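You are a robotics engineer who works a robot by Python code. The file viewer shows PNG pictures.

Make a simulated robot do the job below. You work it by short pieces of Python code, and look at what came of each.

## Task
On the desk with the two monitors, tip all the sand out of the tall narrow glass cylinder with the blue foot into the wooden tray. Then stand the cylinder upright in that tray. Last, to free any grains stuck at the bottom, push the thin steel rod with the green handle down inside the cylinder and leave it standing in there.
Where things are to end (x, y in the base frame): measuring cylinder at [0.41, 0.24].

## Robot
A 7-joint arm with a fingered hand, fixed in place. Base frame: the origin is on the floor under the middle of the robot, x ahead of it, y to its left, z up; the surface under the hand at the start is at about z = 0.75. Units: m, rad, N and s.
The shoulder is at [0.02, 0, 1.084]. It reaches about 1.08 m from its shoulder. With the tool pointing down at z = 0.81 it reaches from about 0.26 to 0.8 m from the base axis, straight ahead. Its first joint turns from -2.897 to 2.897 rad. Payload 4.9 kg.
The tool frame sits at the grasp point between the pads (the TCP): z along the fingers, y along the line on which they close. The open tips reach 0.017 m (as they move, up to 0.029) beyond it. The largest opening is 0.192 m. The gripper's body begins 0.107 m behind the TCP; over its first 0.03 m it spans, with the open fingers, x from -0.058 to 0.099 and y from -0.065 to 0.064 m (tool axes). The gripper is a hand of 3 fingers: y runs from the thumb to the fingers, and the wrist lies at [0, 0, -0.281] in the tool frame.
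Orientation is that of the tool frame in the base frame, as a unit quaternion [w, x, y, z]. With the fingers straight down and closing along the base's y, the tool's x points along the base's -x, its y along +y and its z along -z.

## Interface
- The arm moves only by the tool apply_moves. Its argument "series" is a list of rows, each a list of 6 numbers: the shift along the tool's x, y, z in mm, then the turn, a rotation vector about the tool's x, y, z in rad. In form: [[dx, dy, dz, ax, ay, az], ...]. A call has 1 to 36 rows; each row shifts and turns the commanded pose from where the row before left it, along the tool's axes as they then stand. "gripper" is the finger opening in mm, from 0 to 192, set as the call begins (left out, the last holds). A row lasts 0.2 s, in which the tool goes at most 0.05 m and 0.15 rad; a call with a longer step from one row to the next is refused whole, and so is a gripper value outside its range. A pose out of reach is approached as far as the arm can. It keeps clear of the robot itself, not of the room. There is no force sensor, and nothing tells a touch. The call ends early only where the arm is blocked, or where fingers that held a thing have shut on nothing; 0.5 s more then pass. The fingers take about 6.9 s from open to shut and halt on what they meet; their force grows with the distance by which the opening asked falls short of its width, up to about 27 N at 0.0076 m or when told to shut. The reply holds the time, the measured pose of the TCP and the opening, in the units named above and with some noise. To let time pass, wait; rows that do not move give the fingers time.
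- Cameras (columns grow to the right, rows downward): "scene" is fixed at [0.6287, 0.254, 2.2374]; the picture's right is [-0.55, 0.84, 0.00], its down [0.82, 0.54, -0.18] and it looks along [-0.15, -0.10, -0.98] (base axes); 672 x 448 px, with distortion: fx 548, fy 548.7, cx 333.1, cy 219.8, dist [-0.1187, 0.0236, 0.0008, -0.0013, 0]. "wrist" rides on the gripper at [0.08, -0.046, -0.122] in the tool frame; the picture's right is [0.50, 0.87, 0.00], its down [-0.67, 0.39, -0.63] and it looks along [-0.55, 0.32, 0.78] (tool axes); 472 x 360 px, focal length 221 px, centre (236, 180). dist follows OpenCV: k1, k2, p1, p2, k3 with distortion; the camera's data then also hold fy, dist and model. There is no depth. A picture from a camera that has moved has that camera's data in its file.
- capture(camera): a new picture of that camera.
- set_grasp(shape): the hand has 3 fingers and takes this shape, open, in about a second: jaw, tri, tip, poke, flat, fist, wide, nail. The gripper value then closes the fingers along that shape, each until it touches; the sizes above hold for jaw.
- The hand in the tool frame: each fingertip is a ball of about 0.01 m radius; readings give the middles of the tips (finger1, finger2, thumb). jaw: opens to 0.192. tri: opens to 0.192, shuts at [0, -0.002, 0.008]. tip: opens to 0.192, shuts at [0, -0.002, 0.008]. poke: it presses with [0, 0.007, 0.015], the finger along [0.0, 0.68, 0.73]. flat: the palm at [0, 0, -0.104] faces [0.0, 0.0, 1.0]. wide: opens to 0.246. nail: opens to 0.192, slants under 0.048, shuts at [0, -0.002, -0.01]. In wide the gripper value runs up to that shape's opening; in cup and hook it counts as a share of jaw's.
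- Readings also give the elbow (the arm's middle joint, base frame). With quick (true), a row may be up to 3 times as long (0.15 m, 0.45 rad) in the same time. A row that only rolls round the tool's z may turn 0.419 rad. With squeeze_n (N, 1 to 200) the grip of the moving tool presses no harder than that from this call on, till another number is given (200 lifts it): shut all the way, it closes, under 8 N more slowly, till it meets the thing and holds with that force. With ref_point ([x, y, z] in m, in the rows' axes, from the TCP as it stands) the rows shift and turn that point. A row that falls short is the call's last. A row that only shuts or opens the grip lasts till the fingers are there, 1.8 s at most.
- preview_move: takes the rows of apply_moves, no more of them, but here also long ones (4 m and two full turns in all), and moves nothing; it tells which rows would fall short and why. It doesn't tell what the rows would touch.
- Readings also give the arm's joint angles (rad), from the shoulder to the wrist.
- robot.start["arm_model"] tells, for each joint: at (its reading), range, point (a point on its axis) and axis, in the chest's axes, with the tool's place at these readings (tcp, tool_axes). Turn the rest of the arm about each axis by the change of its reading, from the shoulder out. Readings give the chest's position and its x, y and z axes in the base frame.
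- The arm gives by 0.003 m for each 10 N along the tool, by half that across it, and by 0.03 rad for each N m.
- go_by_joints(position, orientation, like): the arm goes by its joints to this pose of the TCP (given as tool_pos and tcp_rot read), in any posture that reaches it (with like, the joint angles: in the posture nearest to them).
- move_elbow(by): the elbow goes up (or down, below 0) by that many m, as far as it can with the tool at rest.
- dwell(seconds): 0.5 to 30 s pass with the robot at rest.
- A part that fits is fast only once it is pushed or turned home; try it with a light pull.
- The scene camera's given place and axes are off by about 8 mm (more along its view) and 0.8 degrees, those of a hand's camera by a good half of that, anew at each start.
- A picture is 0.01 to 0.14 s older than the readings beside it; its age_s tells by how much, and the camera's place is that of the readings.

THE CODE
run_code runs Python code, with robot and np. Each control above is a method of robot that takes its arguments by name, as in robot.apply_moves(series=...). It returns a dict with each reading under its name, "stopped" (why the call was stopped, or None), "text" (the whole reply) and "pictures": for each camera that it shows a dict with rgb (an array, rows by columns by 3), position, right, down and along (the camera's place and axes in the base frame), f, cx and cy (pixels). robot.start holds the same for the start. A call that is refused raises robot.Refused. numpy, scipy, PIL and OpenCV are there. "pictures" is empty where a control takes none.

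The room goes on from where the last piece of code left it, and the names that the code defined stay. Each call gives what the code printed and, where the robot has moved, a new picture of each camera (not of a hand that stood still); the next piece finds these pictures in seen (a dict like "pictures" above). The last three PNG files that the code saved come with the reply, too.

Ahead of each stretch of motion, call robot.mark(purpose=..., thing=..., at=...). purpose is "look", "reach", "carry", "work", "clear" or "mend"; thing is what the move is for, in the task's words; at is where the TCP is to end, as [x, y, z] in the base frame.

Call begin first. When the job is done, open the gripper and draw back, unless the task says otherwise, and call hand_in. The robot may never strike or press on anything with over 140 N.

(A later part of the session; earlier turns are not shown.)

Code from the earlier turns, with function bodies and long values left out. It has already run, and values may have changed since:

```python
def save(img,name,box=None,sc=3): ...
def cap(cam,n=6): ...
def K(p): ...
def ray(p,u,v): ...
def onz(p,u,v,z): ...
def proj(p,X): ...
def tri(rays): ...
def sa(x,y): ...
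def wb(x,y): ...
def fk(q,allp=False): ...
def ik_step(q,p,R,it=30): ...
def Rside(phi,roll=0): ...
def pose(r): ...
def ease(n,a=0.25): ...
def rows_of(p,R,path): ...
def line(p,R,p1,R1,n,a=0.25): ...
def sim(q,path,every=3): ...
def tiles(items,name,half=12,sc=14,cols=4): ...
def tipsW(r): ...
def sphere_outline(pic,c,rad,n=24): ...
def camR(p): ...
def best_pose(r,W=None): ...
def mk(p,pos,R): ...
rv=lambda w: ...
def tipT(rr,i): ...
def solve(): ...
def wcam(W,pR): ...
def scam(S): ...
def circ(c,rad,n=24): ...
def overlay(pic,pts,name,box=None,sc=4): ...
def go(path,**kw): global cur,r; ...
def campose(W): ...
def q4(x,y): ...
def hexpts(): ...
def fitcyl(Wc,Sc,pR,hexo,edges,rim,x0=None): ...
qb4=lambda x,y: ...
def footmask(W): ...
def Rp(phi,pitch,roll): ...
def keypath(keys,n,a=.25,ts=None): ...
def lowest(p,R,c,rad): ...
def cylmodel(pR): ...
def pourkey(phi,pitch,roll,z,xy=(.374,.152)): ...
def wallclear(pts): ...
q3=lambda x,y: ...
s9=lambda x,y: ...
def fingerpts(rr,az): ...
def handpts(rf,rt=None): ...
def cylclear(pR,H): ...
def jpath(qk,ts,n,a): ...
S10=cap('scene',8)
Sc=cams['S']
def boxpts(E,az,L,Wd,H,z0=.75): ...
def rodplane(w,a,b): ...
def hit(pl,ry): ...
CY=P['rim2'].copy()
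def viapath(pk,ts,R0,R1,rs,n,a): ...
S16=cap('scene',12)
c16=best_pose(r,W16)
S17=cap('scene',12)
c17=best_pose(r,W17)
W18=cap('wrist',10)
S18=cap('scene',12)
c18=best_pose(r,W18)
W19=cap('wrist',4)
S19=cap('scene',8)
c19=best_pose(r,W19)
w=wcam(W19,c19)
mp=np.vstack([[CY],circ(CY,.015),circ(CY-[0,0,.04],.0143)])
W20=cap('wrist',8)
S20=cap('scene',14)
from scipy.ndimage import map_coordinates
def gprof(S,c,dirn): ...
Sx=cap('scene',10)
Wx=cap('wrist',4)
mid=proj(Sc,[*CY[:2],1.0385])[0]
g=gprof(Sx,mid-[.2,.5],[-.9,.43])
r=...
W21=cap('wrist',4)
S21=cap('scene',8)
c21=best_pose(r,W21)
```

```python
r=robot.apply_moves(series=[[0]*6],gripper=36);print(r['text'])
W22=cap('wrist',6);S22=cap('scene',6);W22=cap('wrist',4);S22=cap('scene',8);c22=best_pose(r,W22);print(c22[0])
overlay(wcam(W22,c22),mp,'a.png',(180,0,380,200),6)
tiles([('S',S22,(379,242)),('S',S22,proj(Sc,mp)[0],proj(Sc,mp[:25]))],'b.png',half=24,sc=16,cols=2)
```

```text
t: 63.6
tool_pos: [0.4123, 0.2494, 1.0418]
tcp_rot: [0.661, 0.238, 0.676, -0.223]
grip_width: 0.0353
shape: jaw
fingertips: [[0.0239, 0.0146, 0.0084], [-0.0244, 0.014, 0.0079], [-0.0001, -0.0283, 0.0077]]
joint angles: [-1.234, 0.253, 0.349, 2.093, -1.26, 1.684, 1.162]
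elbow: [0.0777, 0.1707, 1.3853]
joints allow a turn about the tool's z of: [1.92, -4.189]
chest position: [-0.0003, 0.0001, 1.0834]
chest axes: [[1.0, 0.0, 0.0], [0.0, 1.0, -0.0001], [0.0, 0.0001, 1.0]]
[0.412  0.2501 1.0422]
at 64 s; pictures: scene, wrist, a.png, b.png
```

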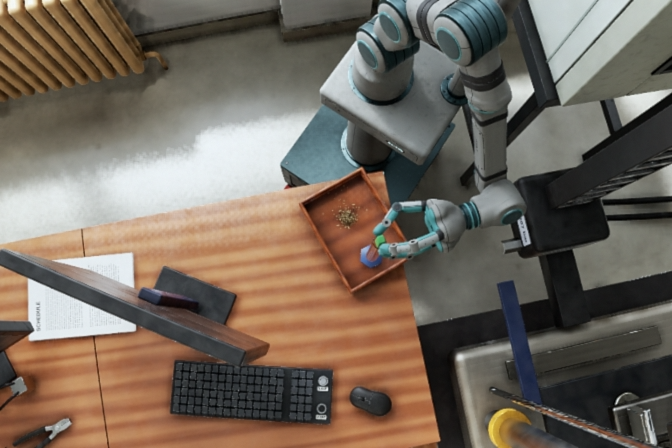

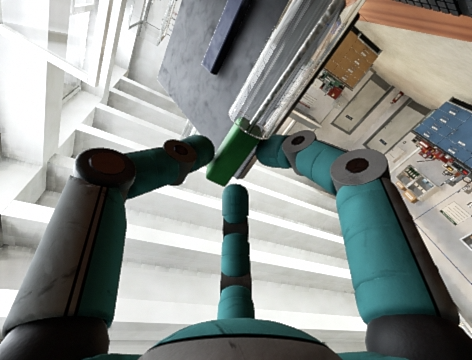

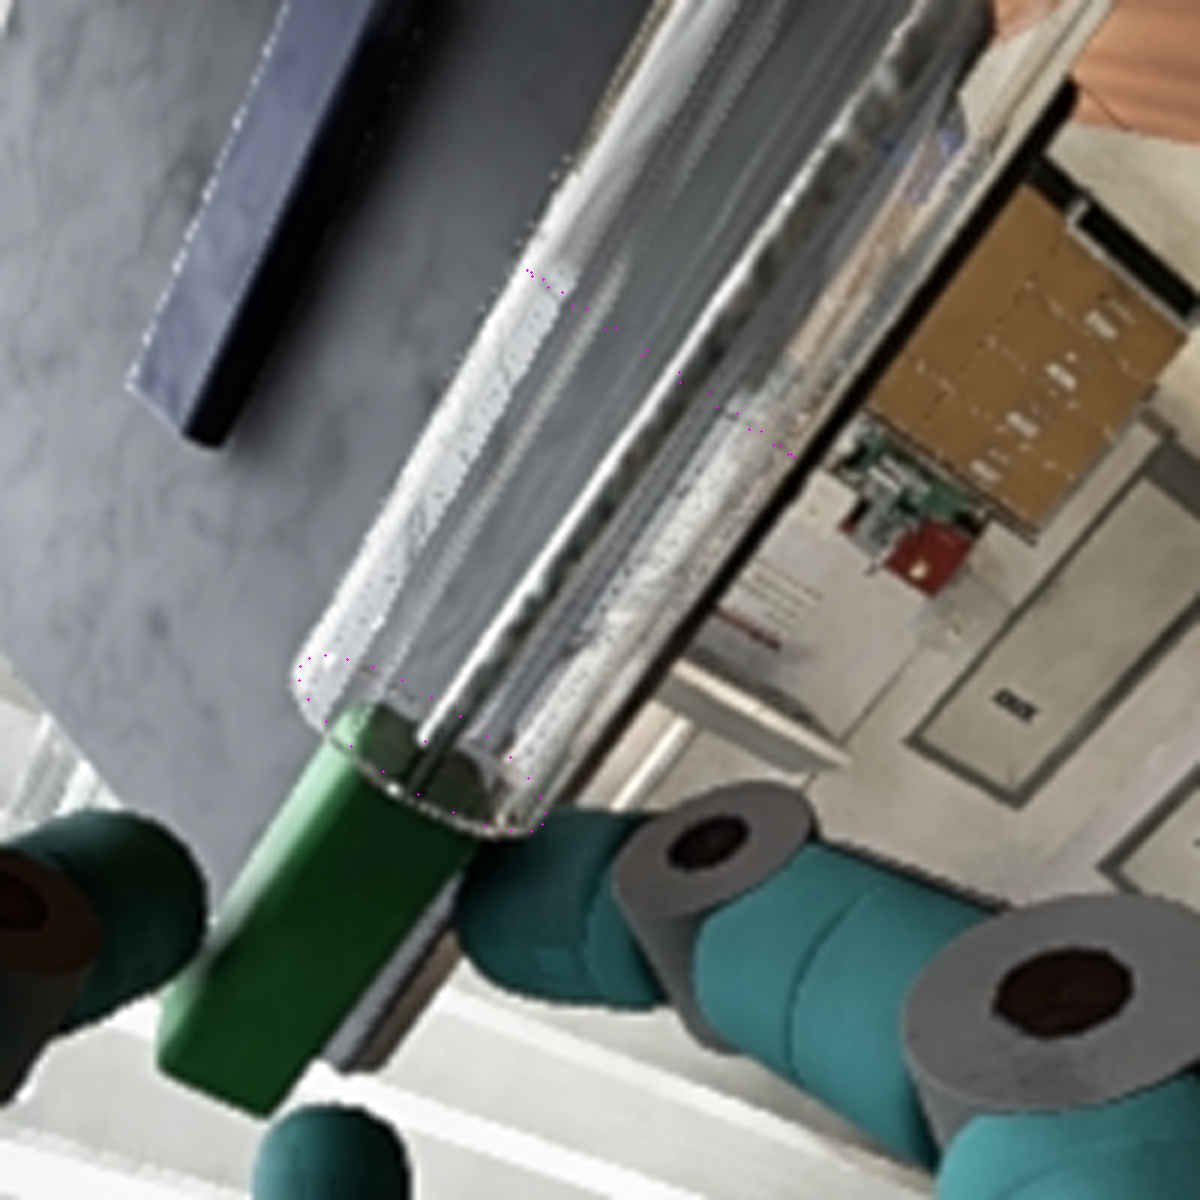

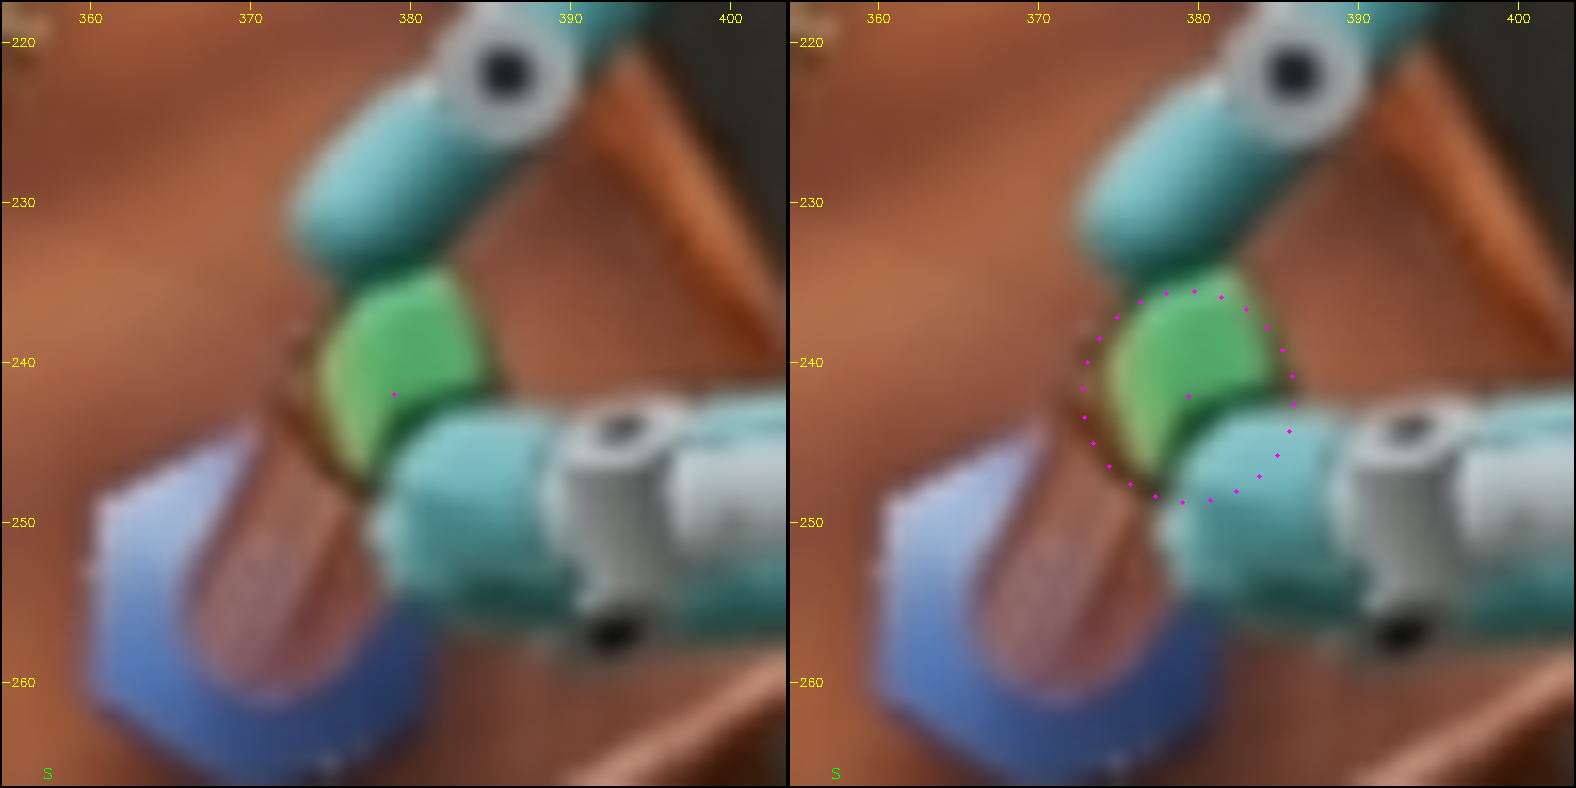

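```python
print(c22[1].T@(CY-c22[0]),gprof(S22,proj(Sc,[*CY[:2],1.032])[0]-[.2,.5],[-.9,.43]))
robot.mark(purpose='mend',thing='green handle caught on the rim of the cylinder',at=(c22[0]+c22[1]@np.array([-.0025,-.005,0])).round(3).tolist())
r=robot.apply_moves(series=[[-2.5,-1,0,0,0,0],[0,-4,0,0,0,0],[0]*6,[0]*6]);print(r['text'])
W23=cap('wrist',6);S23=cap('scene',6);W23=cap('wrist',4);S23=cap('scene',8);c23=best_pose(r,W23);print(c23[0],c23[1].T@(CY-c23[0]))
overlay(wcam(W23,c23),mp,'a.png',(180,0,380,200),6)
tiles([('S',S23,(379,242)),('S',S23,proj(Sc,mp)[0],proj(Sc,mp[:25]))],'b.png',half=24,sc=16,cols=2)
```

```text
[ 0.0342 -0.0089  0.0071] (np.float64(-4.4), np.float64(5.4))
t: 64.5
tool_pos: [0.4087, 0.246, 1.0445]
tcp_rot: [0.66, 0.24, 0.676, -0.224]
grip_width: 0.0352
shape: jaw
fingertips: [[0.0239, 0.0146, 0.0084], [-0.0244, 0.014, 0.0079], [-0.0001, -0.0283, 0.0077]]
joint angles: [-1.237, 0.236, 0.351, 2.11, -1.257, 1.684, 1.162]
elbow: [0.0781, 0.1686, 1.3883]
joints allow a turn about the tool's z of: [1.92, -4.189]
chest position: [-0.0003, 0.0001, 1.0834]
chest axes: [[1.0, 0.0, 0.0], [0.0, 1.0, -0.0001], [0.0, 0.0001, 1.0]]
[0.4089 0.2461 1.0445] [ 0.0366 -0.0038  0.0072]
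at 65 s; pictures: scene, wrist, a.png, b.png
```

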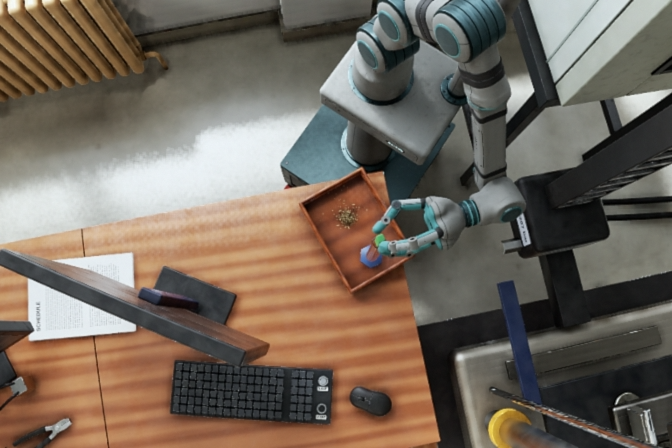

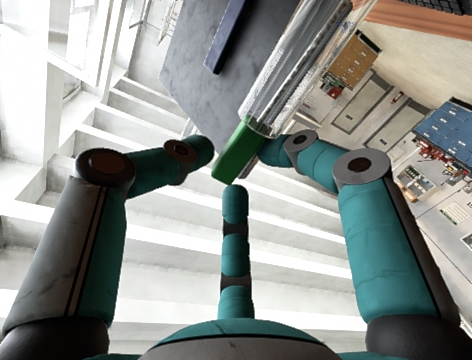

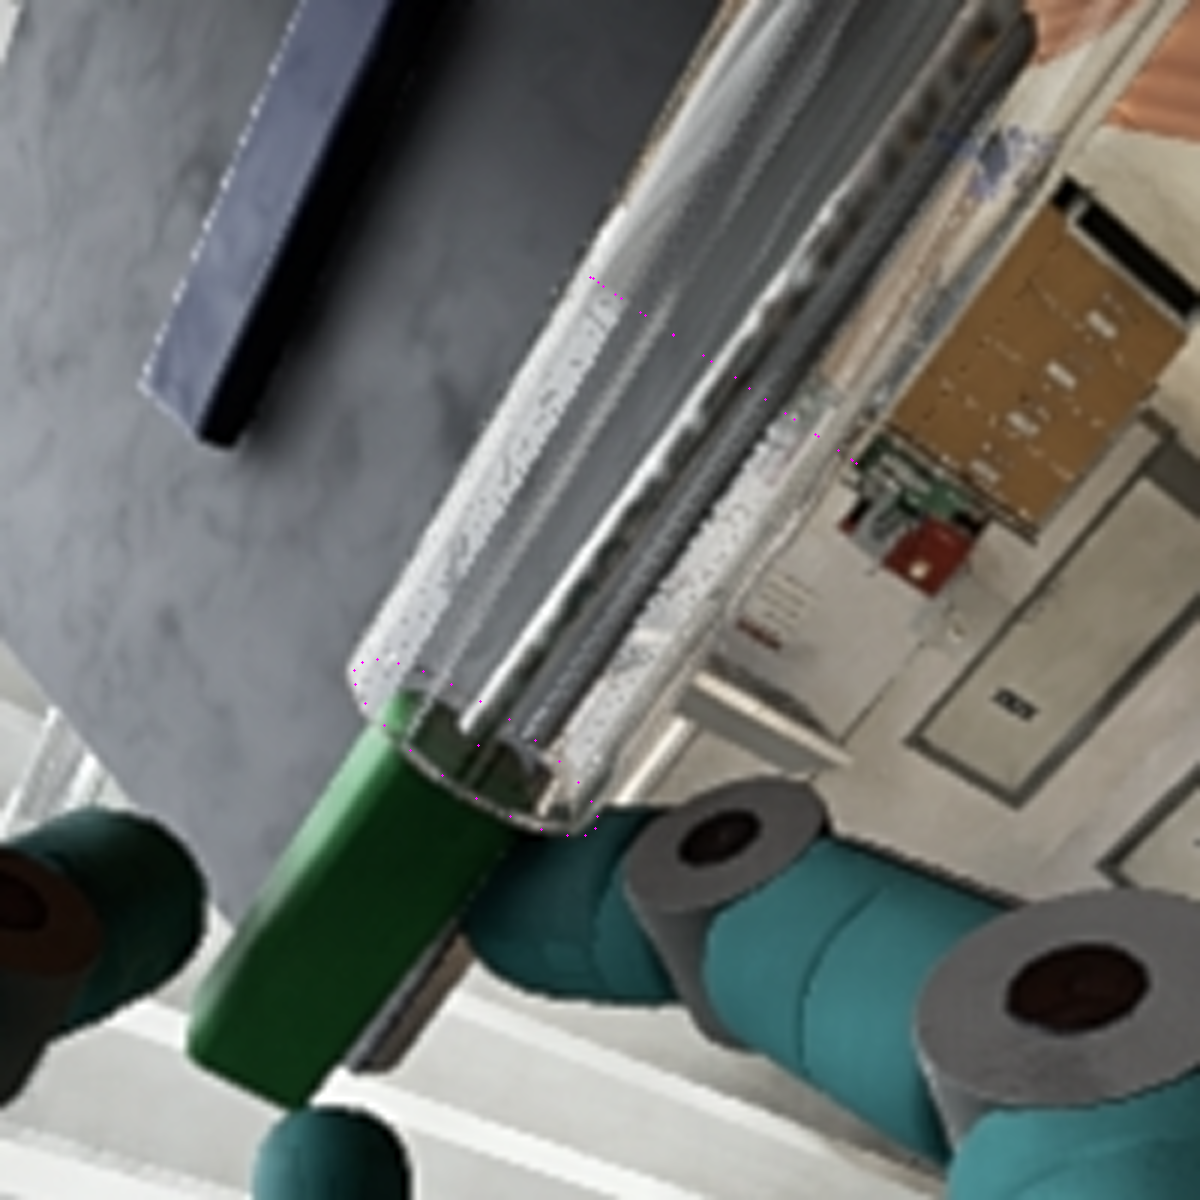

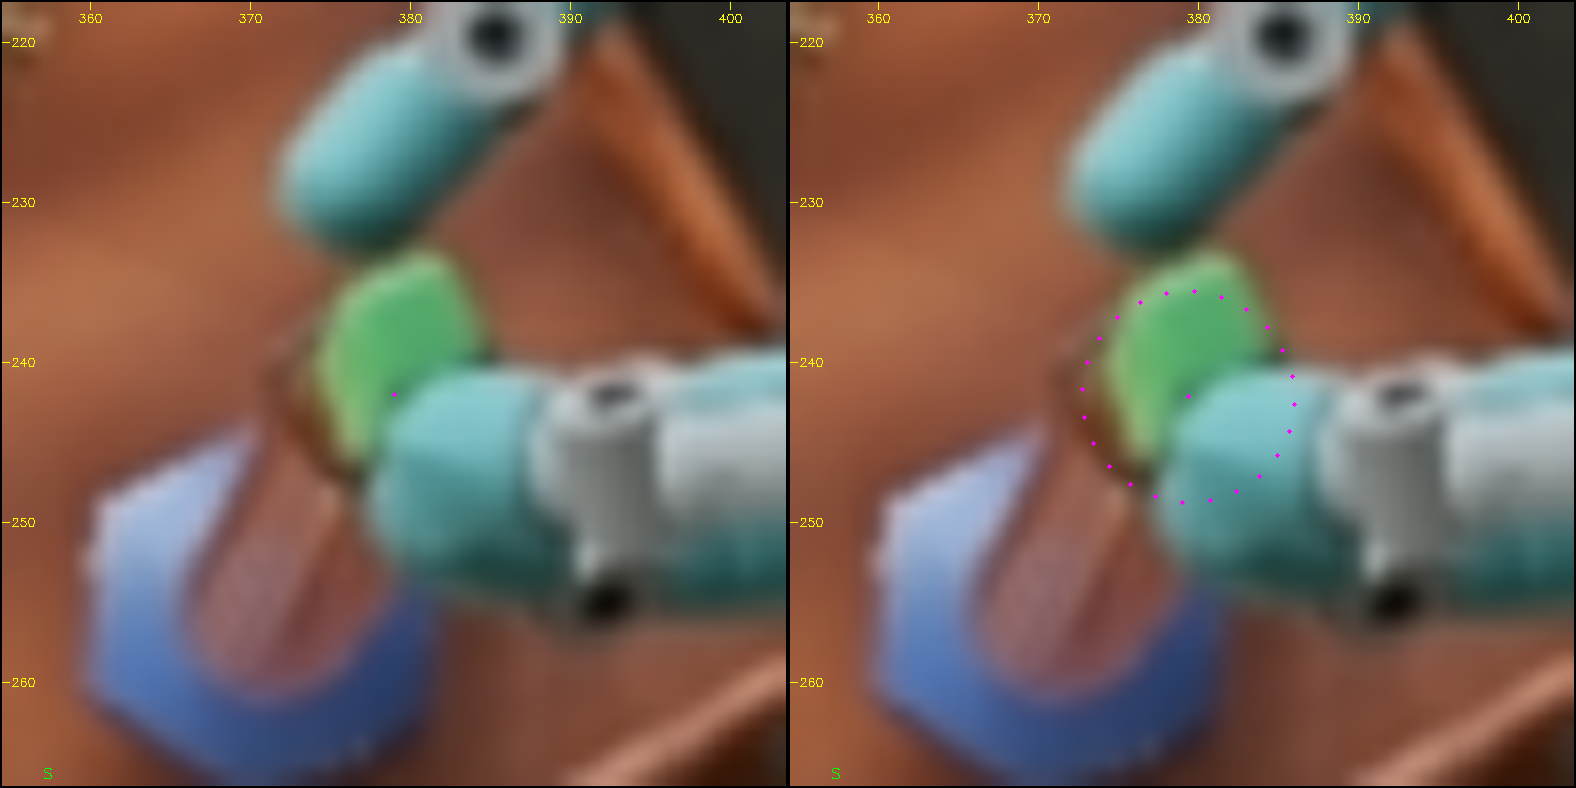

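```python
W24=cap('wrist',12);S24=cap('scene',14)
def gam(im,g=.6): return (255*(im/255.)**g).astype(np.uint8)
Wg=dict(W24);Wg['rgb']=gam(W24['rgb'],.8);Wh=dict(W22);Wh['rgb']=gam(W22['rgb'],.8)
tiles([('before',Wh,(250,124)),('now',Wg,(258,124))],'a.png',half=28,sc=14,cols=2)
tiles([('S10',S10,(377,248)),('S22',S22,(377,248)),('S24',S24,(377,248))],'b.png',half=20,sc=13,cols=3)
```

```text
at 65 s; pictures: a.png, b.png
```

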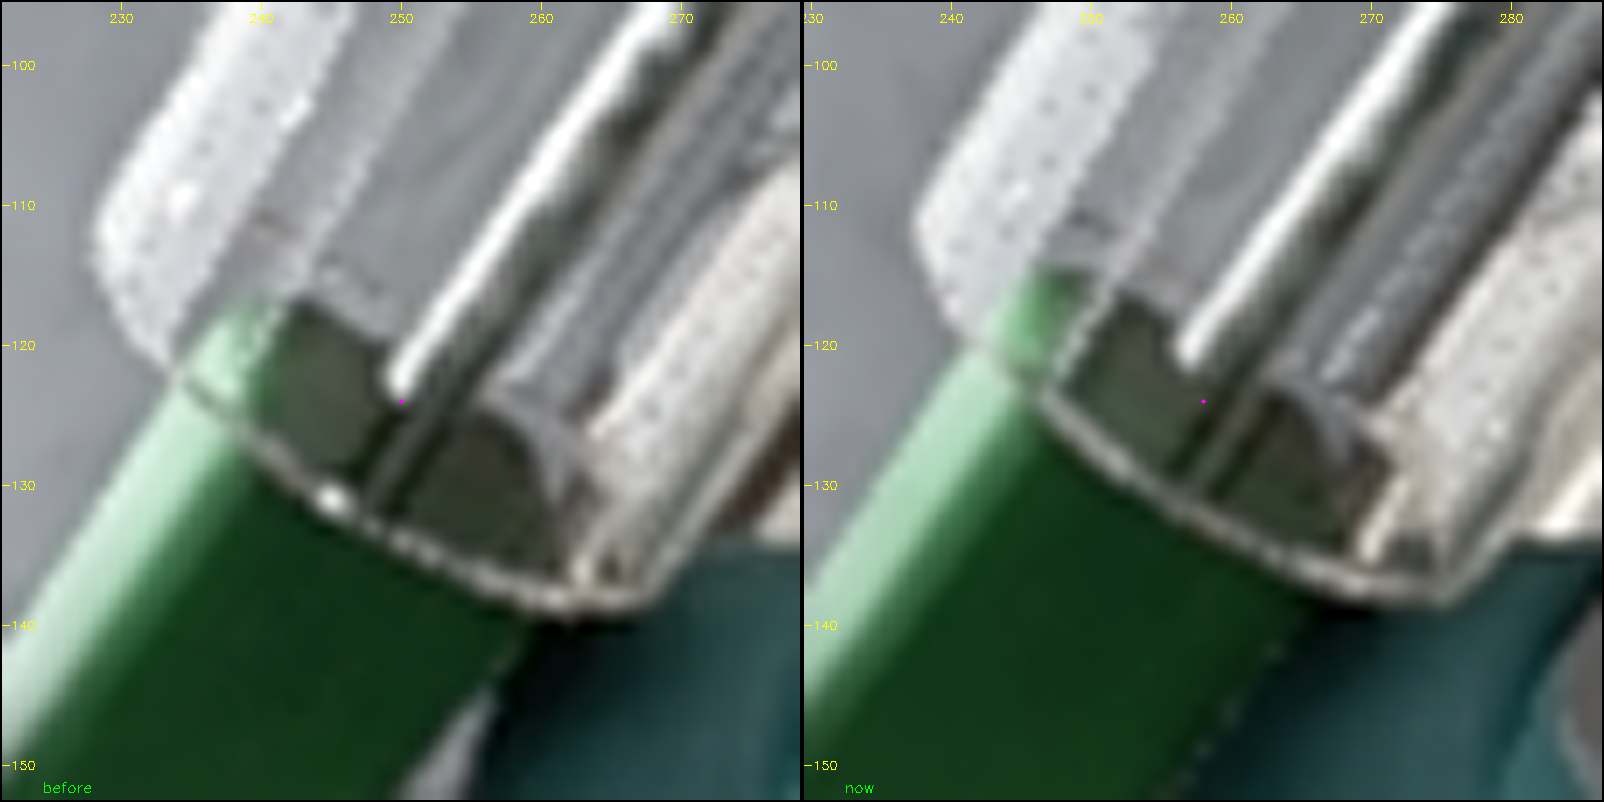

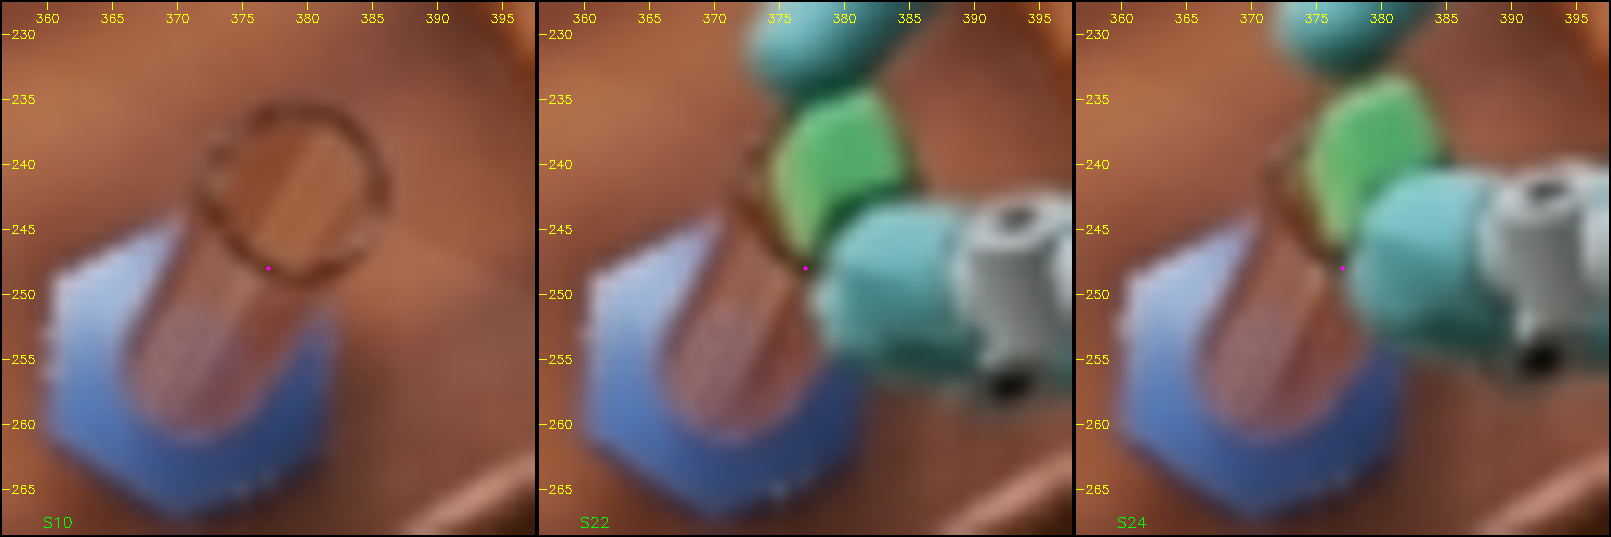

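```python
r=robot.apply_moves(series=[[0,2,0,0,0,0],[0,2,0,0,0,0],[0]*6,[0]*6]);print(r['text'])
W25=cap('wrist',6);S25=cap('scene',6);W25=cap('wrist',10);S25=cap('scene',14);c25=best_pose(r,W25);print(c25[0],c25[1].T@(CY-c25[0]))
overlay(wcam(W25,c25),mp,'c.png',(180,0,380,200),5)
Wi=dict(W25);Wi['rgb']=gam(W25['rgb'],.8)
tiles([('before',Wh,(250,124)),('now',Wi,(253,122))],'a.png',half=28,sc=14,cols=2)
tiles([('S10',S10,(377,248)),('S22',S22,(377,248)),('S25',S25,(377,248))],'b.png',half=20,sc=13,cols=3)
print(gprof(S25,proj(Sc,[*CY[:2],1.032])[0]-[.2,.5],[-.9,.43]))
```

```text
t: 65.5
tool_pos: [0.4104, 0.2504, 1.0447]
tcp_rot: [0.66, 0.239, 0.676, -0.223]
grip_width: 0.0352
shape: jaw
fingertips: [[0.0239, 0.0146, 0.0084], [-0.0244, 0.014, 0.0079], [-0.0001, -0.0283, 0.0077]]
joint angles: [-1.236, 0.246, 0.349, 2.096, -1.26, 1.686, 1.157]
elbow: [0.0772, 0.169, 1.3875]
joints allow a turn about the tool's z of: [1.92, -4.189]
chest position: [-0.0003, 0.0001, 1.0834]
chest axes: [[1.0, 0.0, 0.0], [0.0, 1.0, -0.0001], [0.0, 0.0001, 1.0]]
[0.4105 0.2504 1.0448] [ 0.0368 -0.0082  0.0086]
(np.float64(-5.0), np.float64(5.3))
at 66 s; pictures: scene, wrist, c.png, a.png, b.png
```

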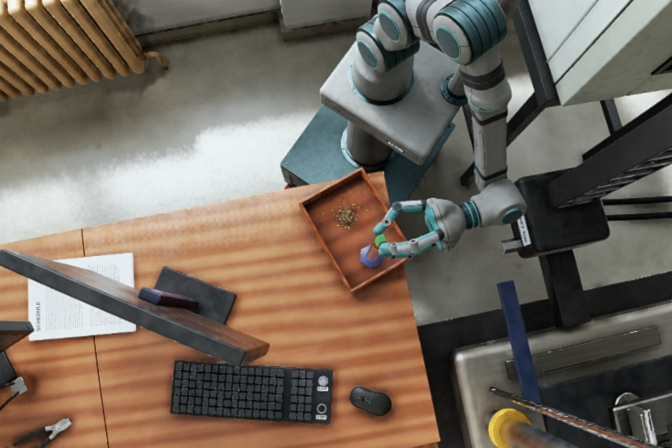

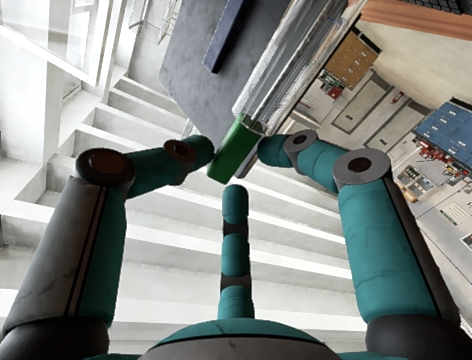

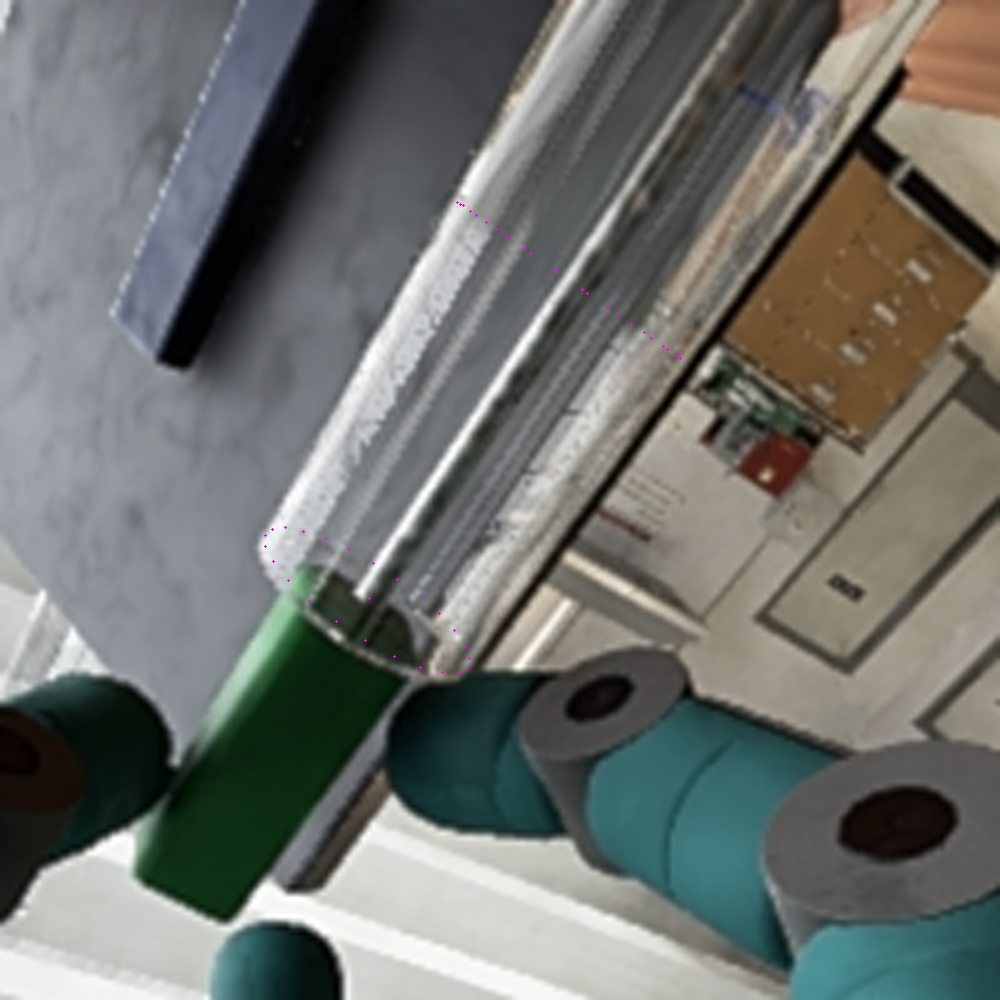

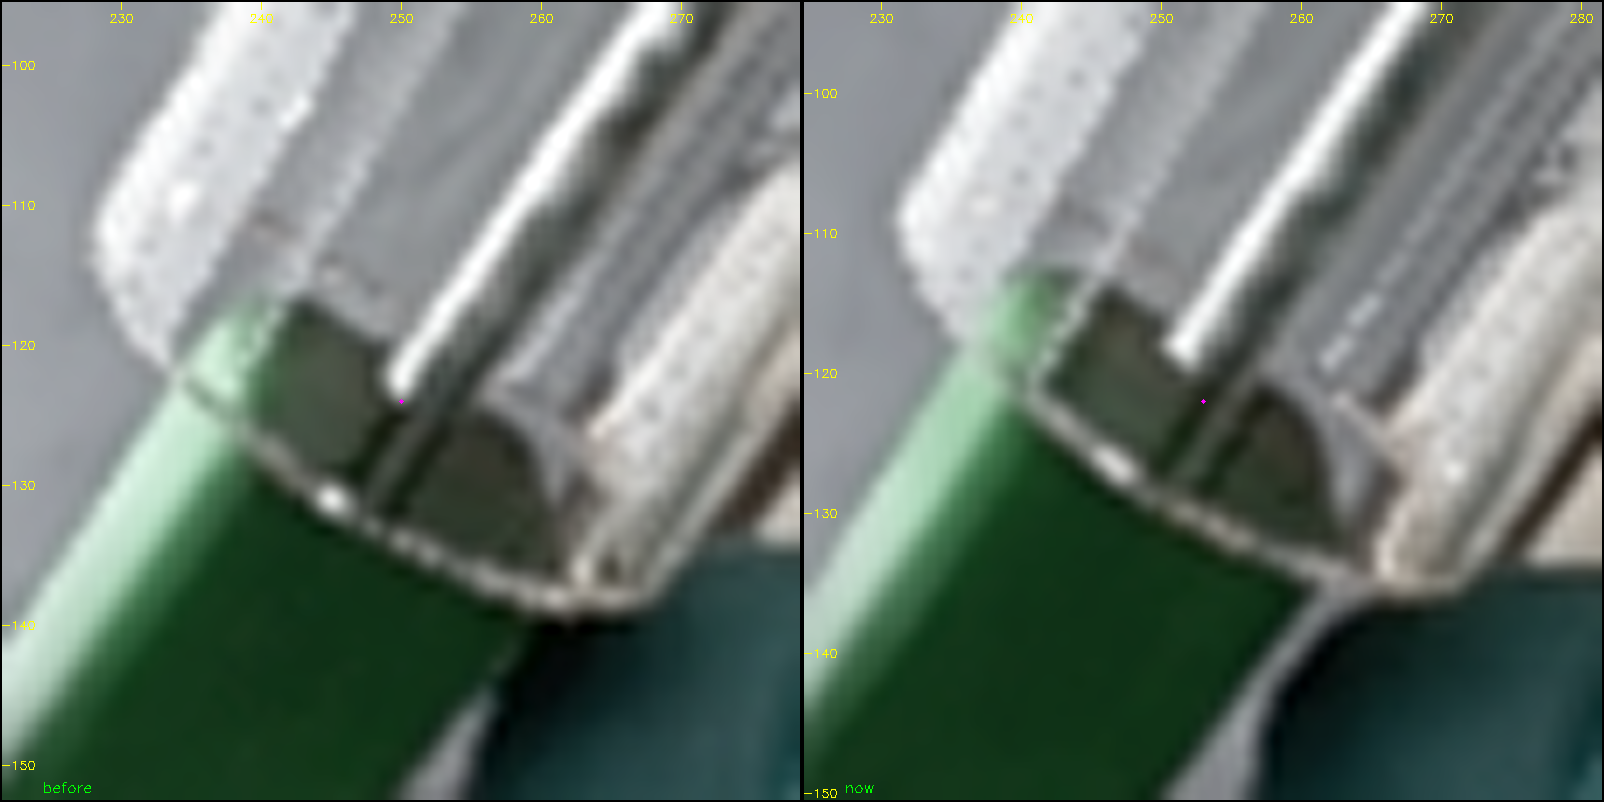

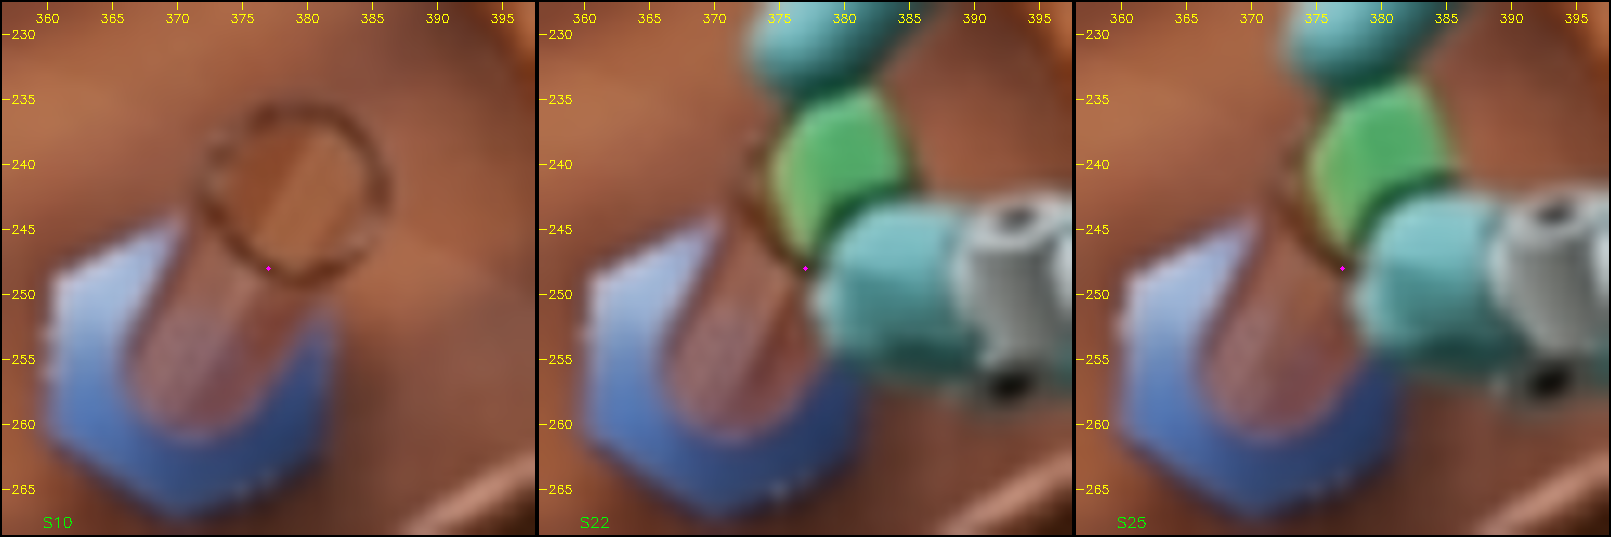

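```python
r=robot.apply_moves(series=[[-3,-1.6,1,0,0,0],[-2,0,6,0,0,0],[0,0,6,0,0,0],[0]*6,[0,-1.3,-2,0,0,0],[0,-1.5,-3,0,0,0],[0]*6,[0]*6]);print(r['text'])
def look(tag):
    cap('wrist',6);cap('scene',6);W=cap('wrist',10);S=cap('scene',14);c=best_pose(r,W);print(c[0],c[1].T@(CY-c[0]))
    w=wcam(W,c);overlay(w,mp,'c.png',(180,0,380,200),5)
    Wi=dict(W);Wi['rgb']=gam(W['rgb'],.8)
    tiles([(tag,Wi,proj(w,CY)[0])],'a.png',half=30,sc=14,cols=1)
    tiles([('S10',S10,(377,248)),('S25',S25,(377,248)),(tag,S,(377,248))],'b.png',half=20,sc=13,cols=3)
    print(gprof(S,proj(Sc,[*CY[:2],1.032])[0]-[.2,.5],[-.9,.43]))
    return W,S,c
W26,S26,c26=look('26')
```

```text
t: 67.2
tool_pos: [0.4142, 0.2396, 1.0486]
tcp_rot: [0.661, 0.238, 0.676, -0.223]
grip_width: 0.0352
shape: jaw
fingertips: [[0.0239, 0.0146, 0.0084], [-0.0244, 0.014, 0.0079], [-0.0001, -0.0283, 0.0077]]
joint angles: [-1.22, 0.22, 0.351, 2.121, -1.274, 1.679, 1.155]
elbow: [0.0757, 0.1576, 1.3911]
joints allow a turn about the tool's z of: [1.92, -4.189]
chest position: [-0.0003, 0.0001, 1.0834]
chest axes: [[1.0, 0.0, 0.0], [0.0, 1.0, -0.0001], [0.0, 0.0001, 1.0]]
[0.4143 0.2405 1.0485] [ 0.0408 -0.0028 -0.0005]
(np.float64(-5.6), np.float64(4.9))
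at 67 s; pictures: scene, wrist, c.png, a.png, b.png
```

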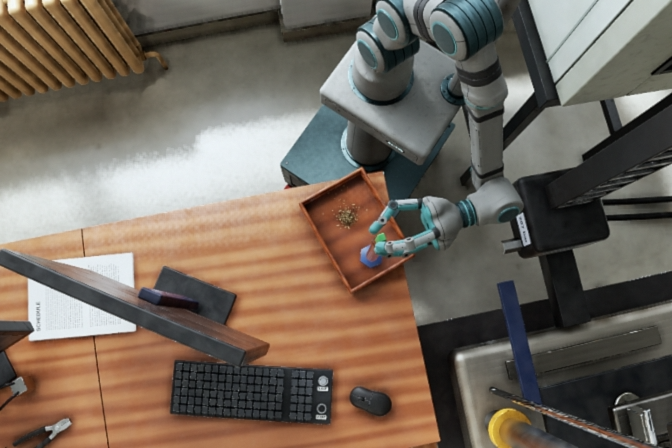

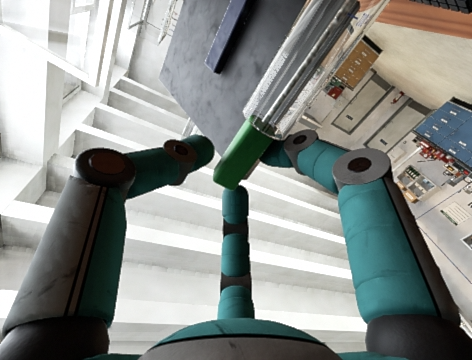

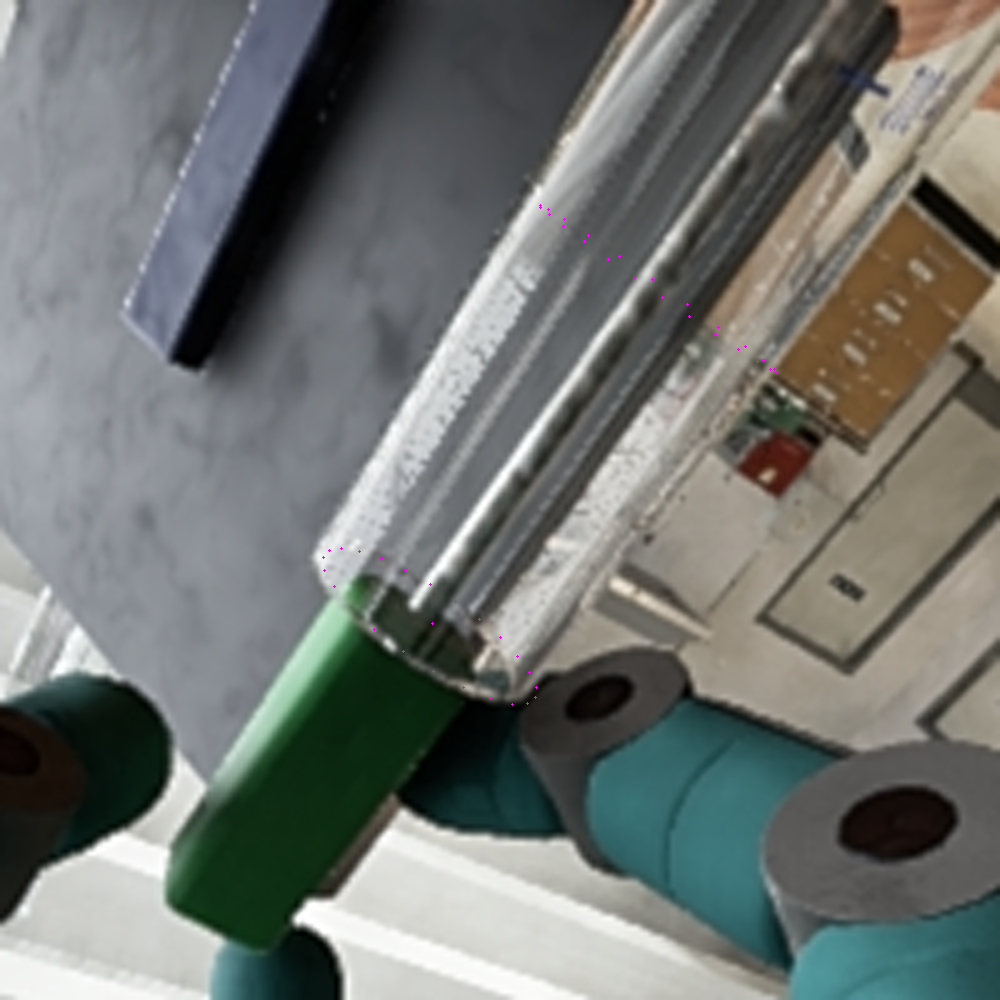

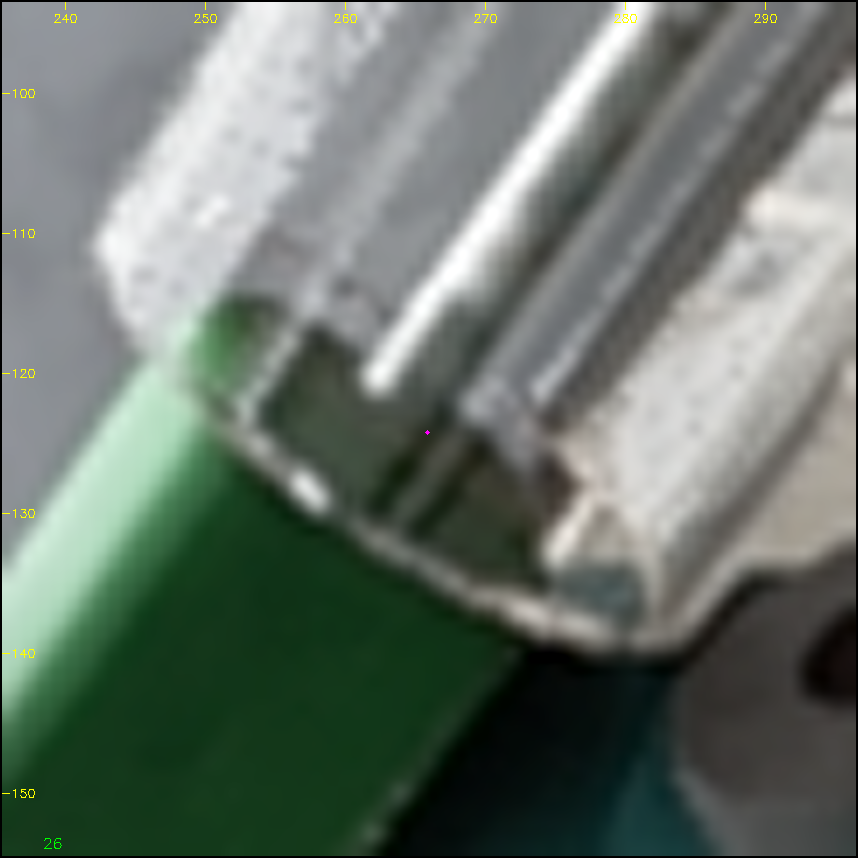

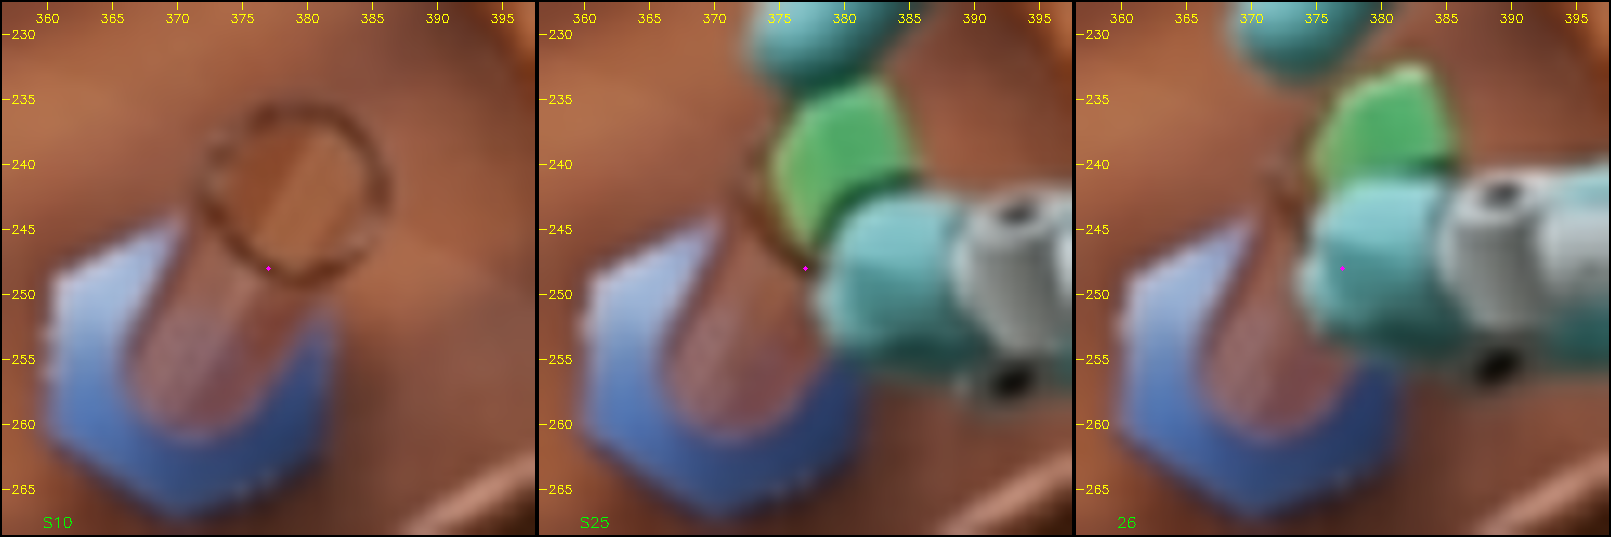

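```python
r=robot.apply_moves(series=[[0,1.2,-1,0,0,0],[0,1.8,-1.5,0,0,0],[0]*6,[0]*6]);print(r['text'])
W27,S27,c27=look('27')
```

```text
t: 68.1
tool_pos: [0.4149, 0.2446, 1.0507]
tcp_rot: [0.661, 0.238, 0.676, -0.222]
grip_width: 0.0352
shape: jaw
fingertips: [[0.0239, 0.0146, 0.0084], [-0.0244, 0.014, 0.0079], [-0.0001, -0.0283, 0.0077]]
joint angles: [-1.223, 0.227, 0.349, 2.11, -1.272, 1.682, 1.15]
elbow: [0.0801, 0.1613, 1.3894]
joints allow a turn about the tool's z of: [1.92, -4.189]
chest position: [-0.0003, 0.0001, 1.0834]
chest axes: [[1.0, 0.0, 0.0], [0.0, 1.0, -0.0001], [0.0, 0.0001, 1.0]]
[0.4143 0.2446 1.0498] [ 0.042  -0.006   0.0022]
(np.float64(-5.5), np.float64(4.9))
at 68 s; pictures: scene, wrist, c.png, a.png, b.png
```

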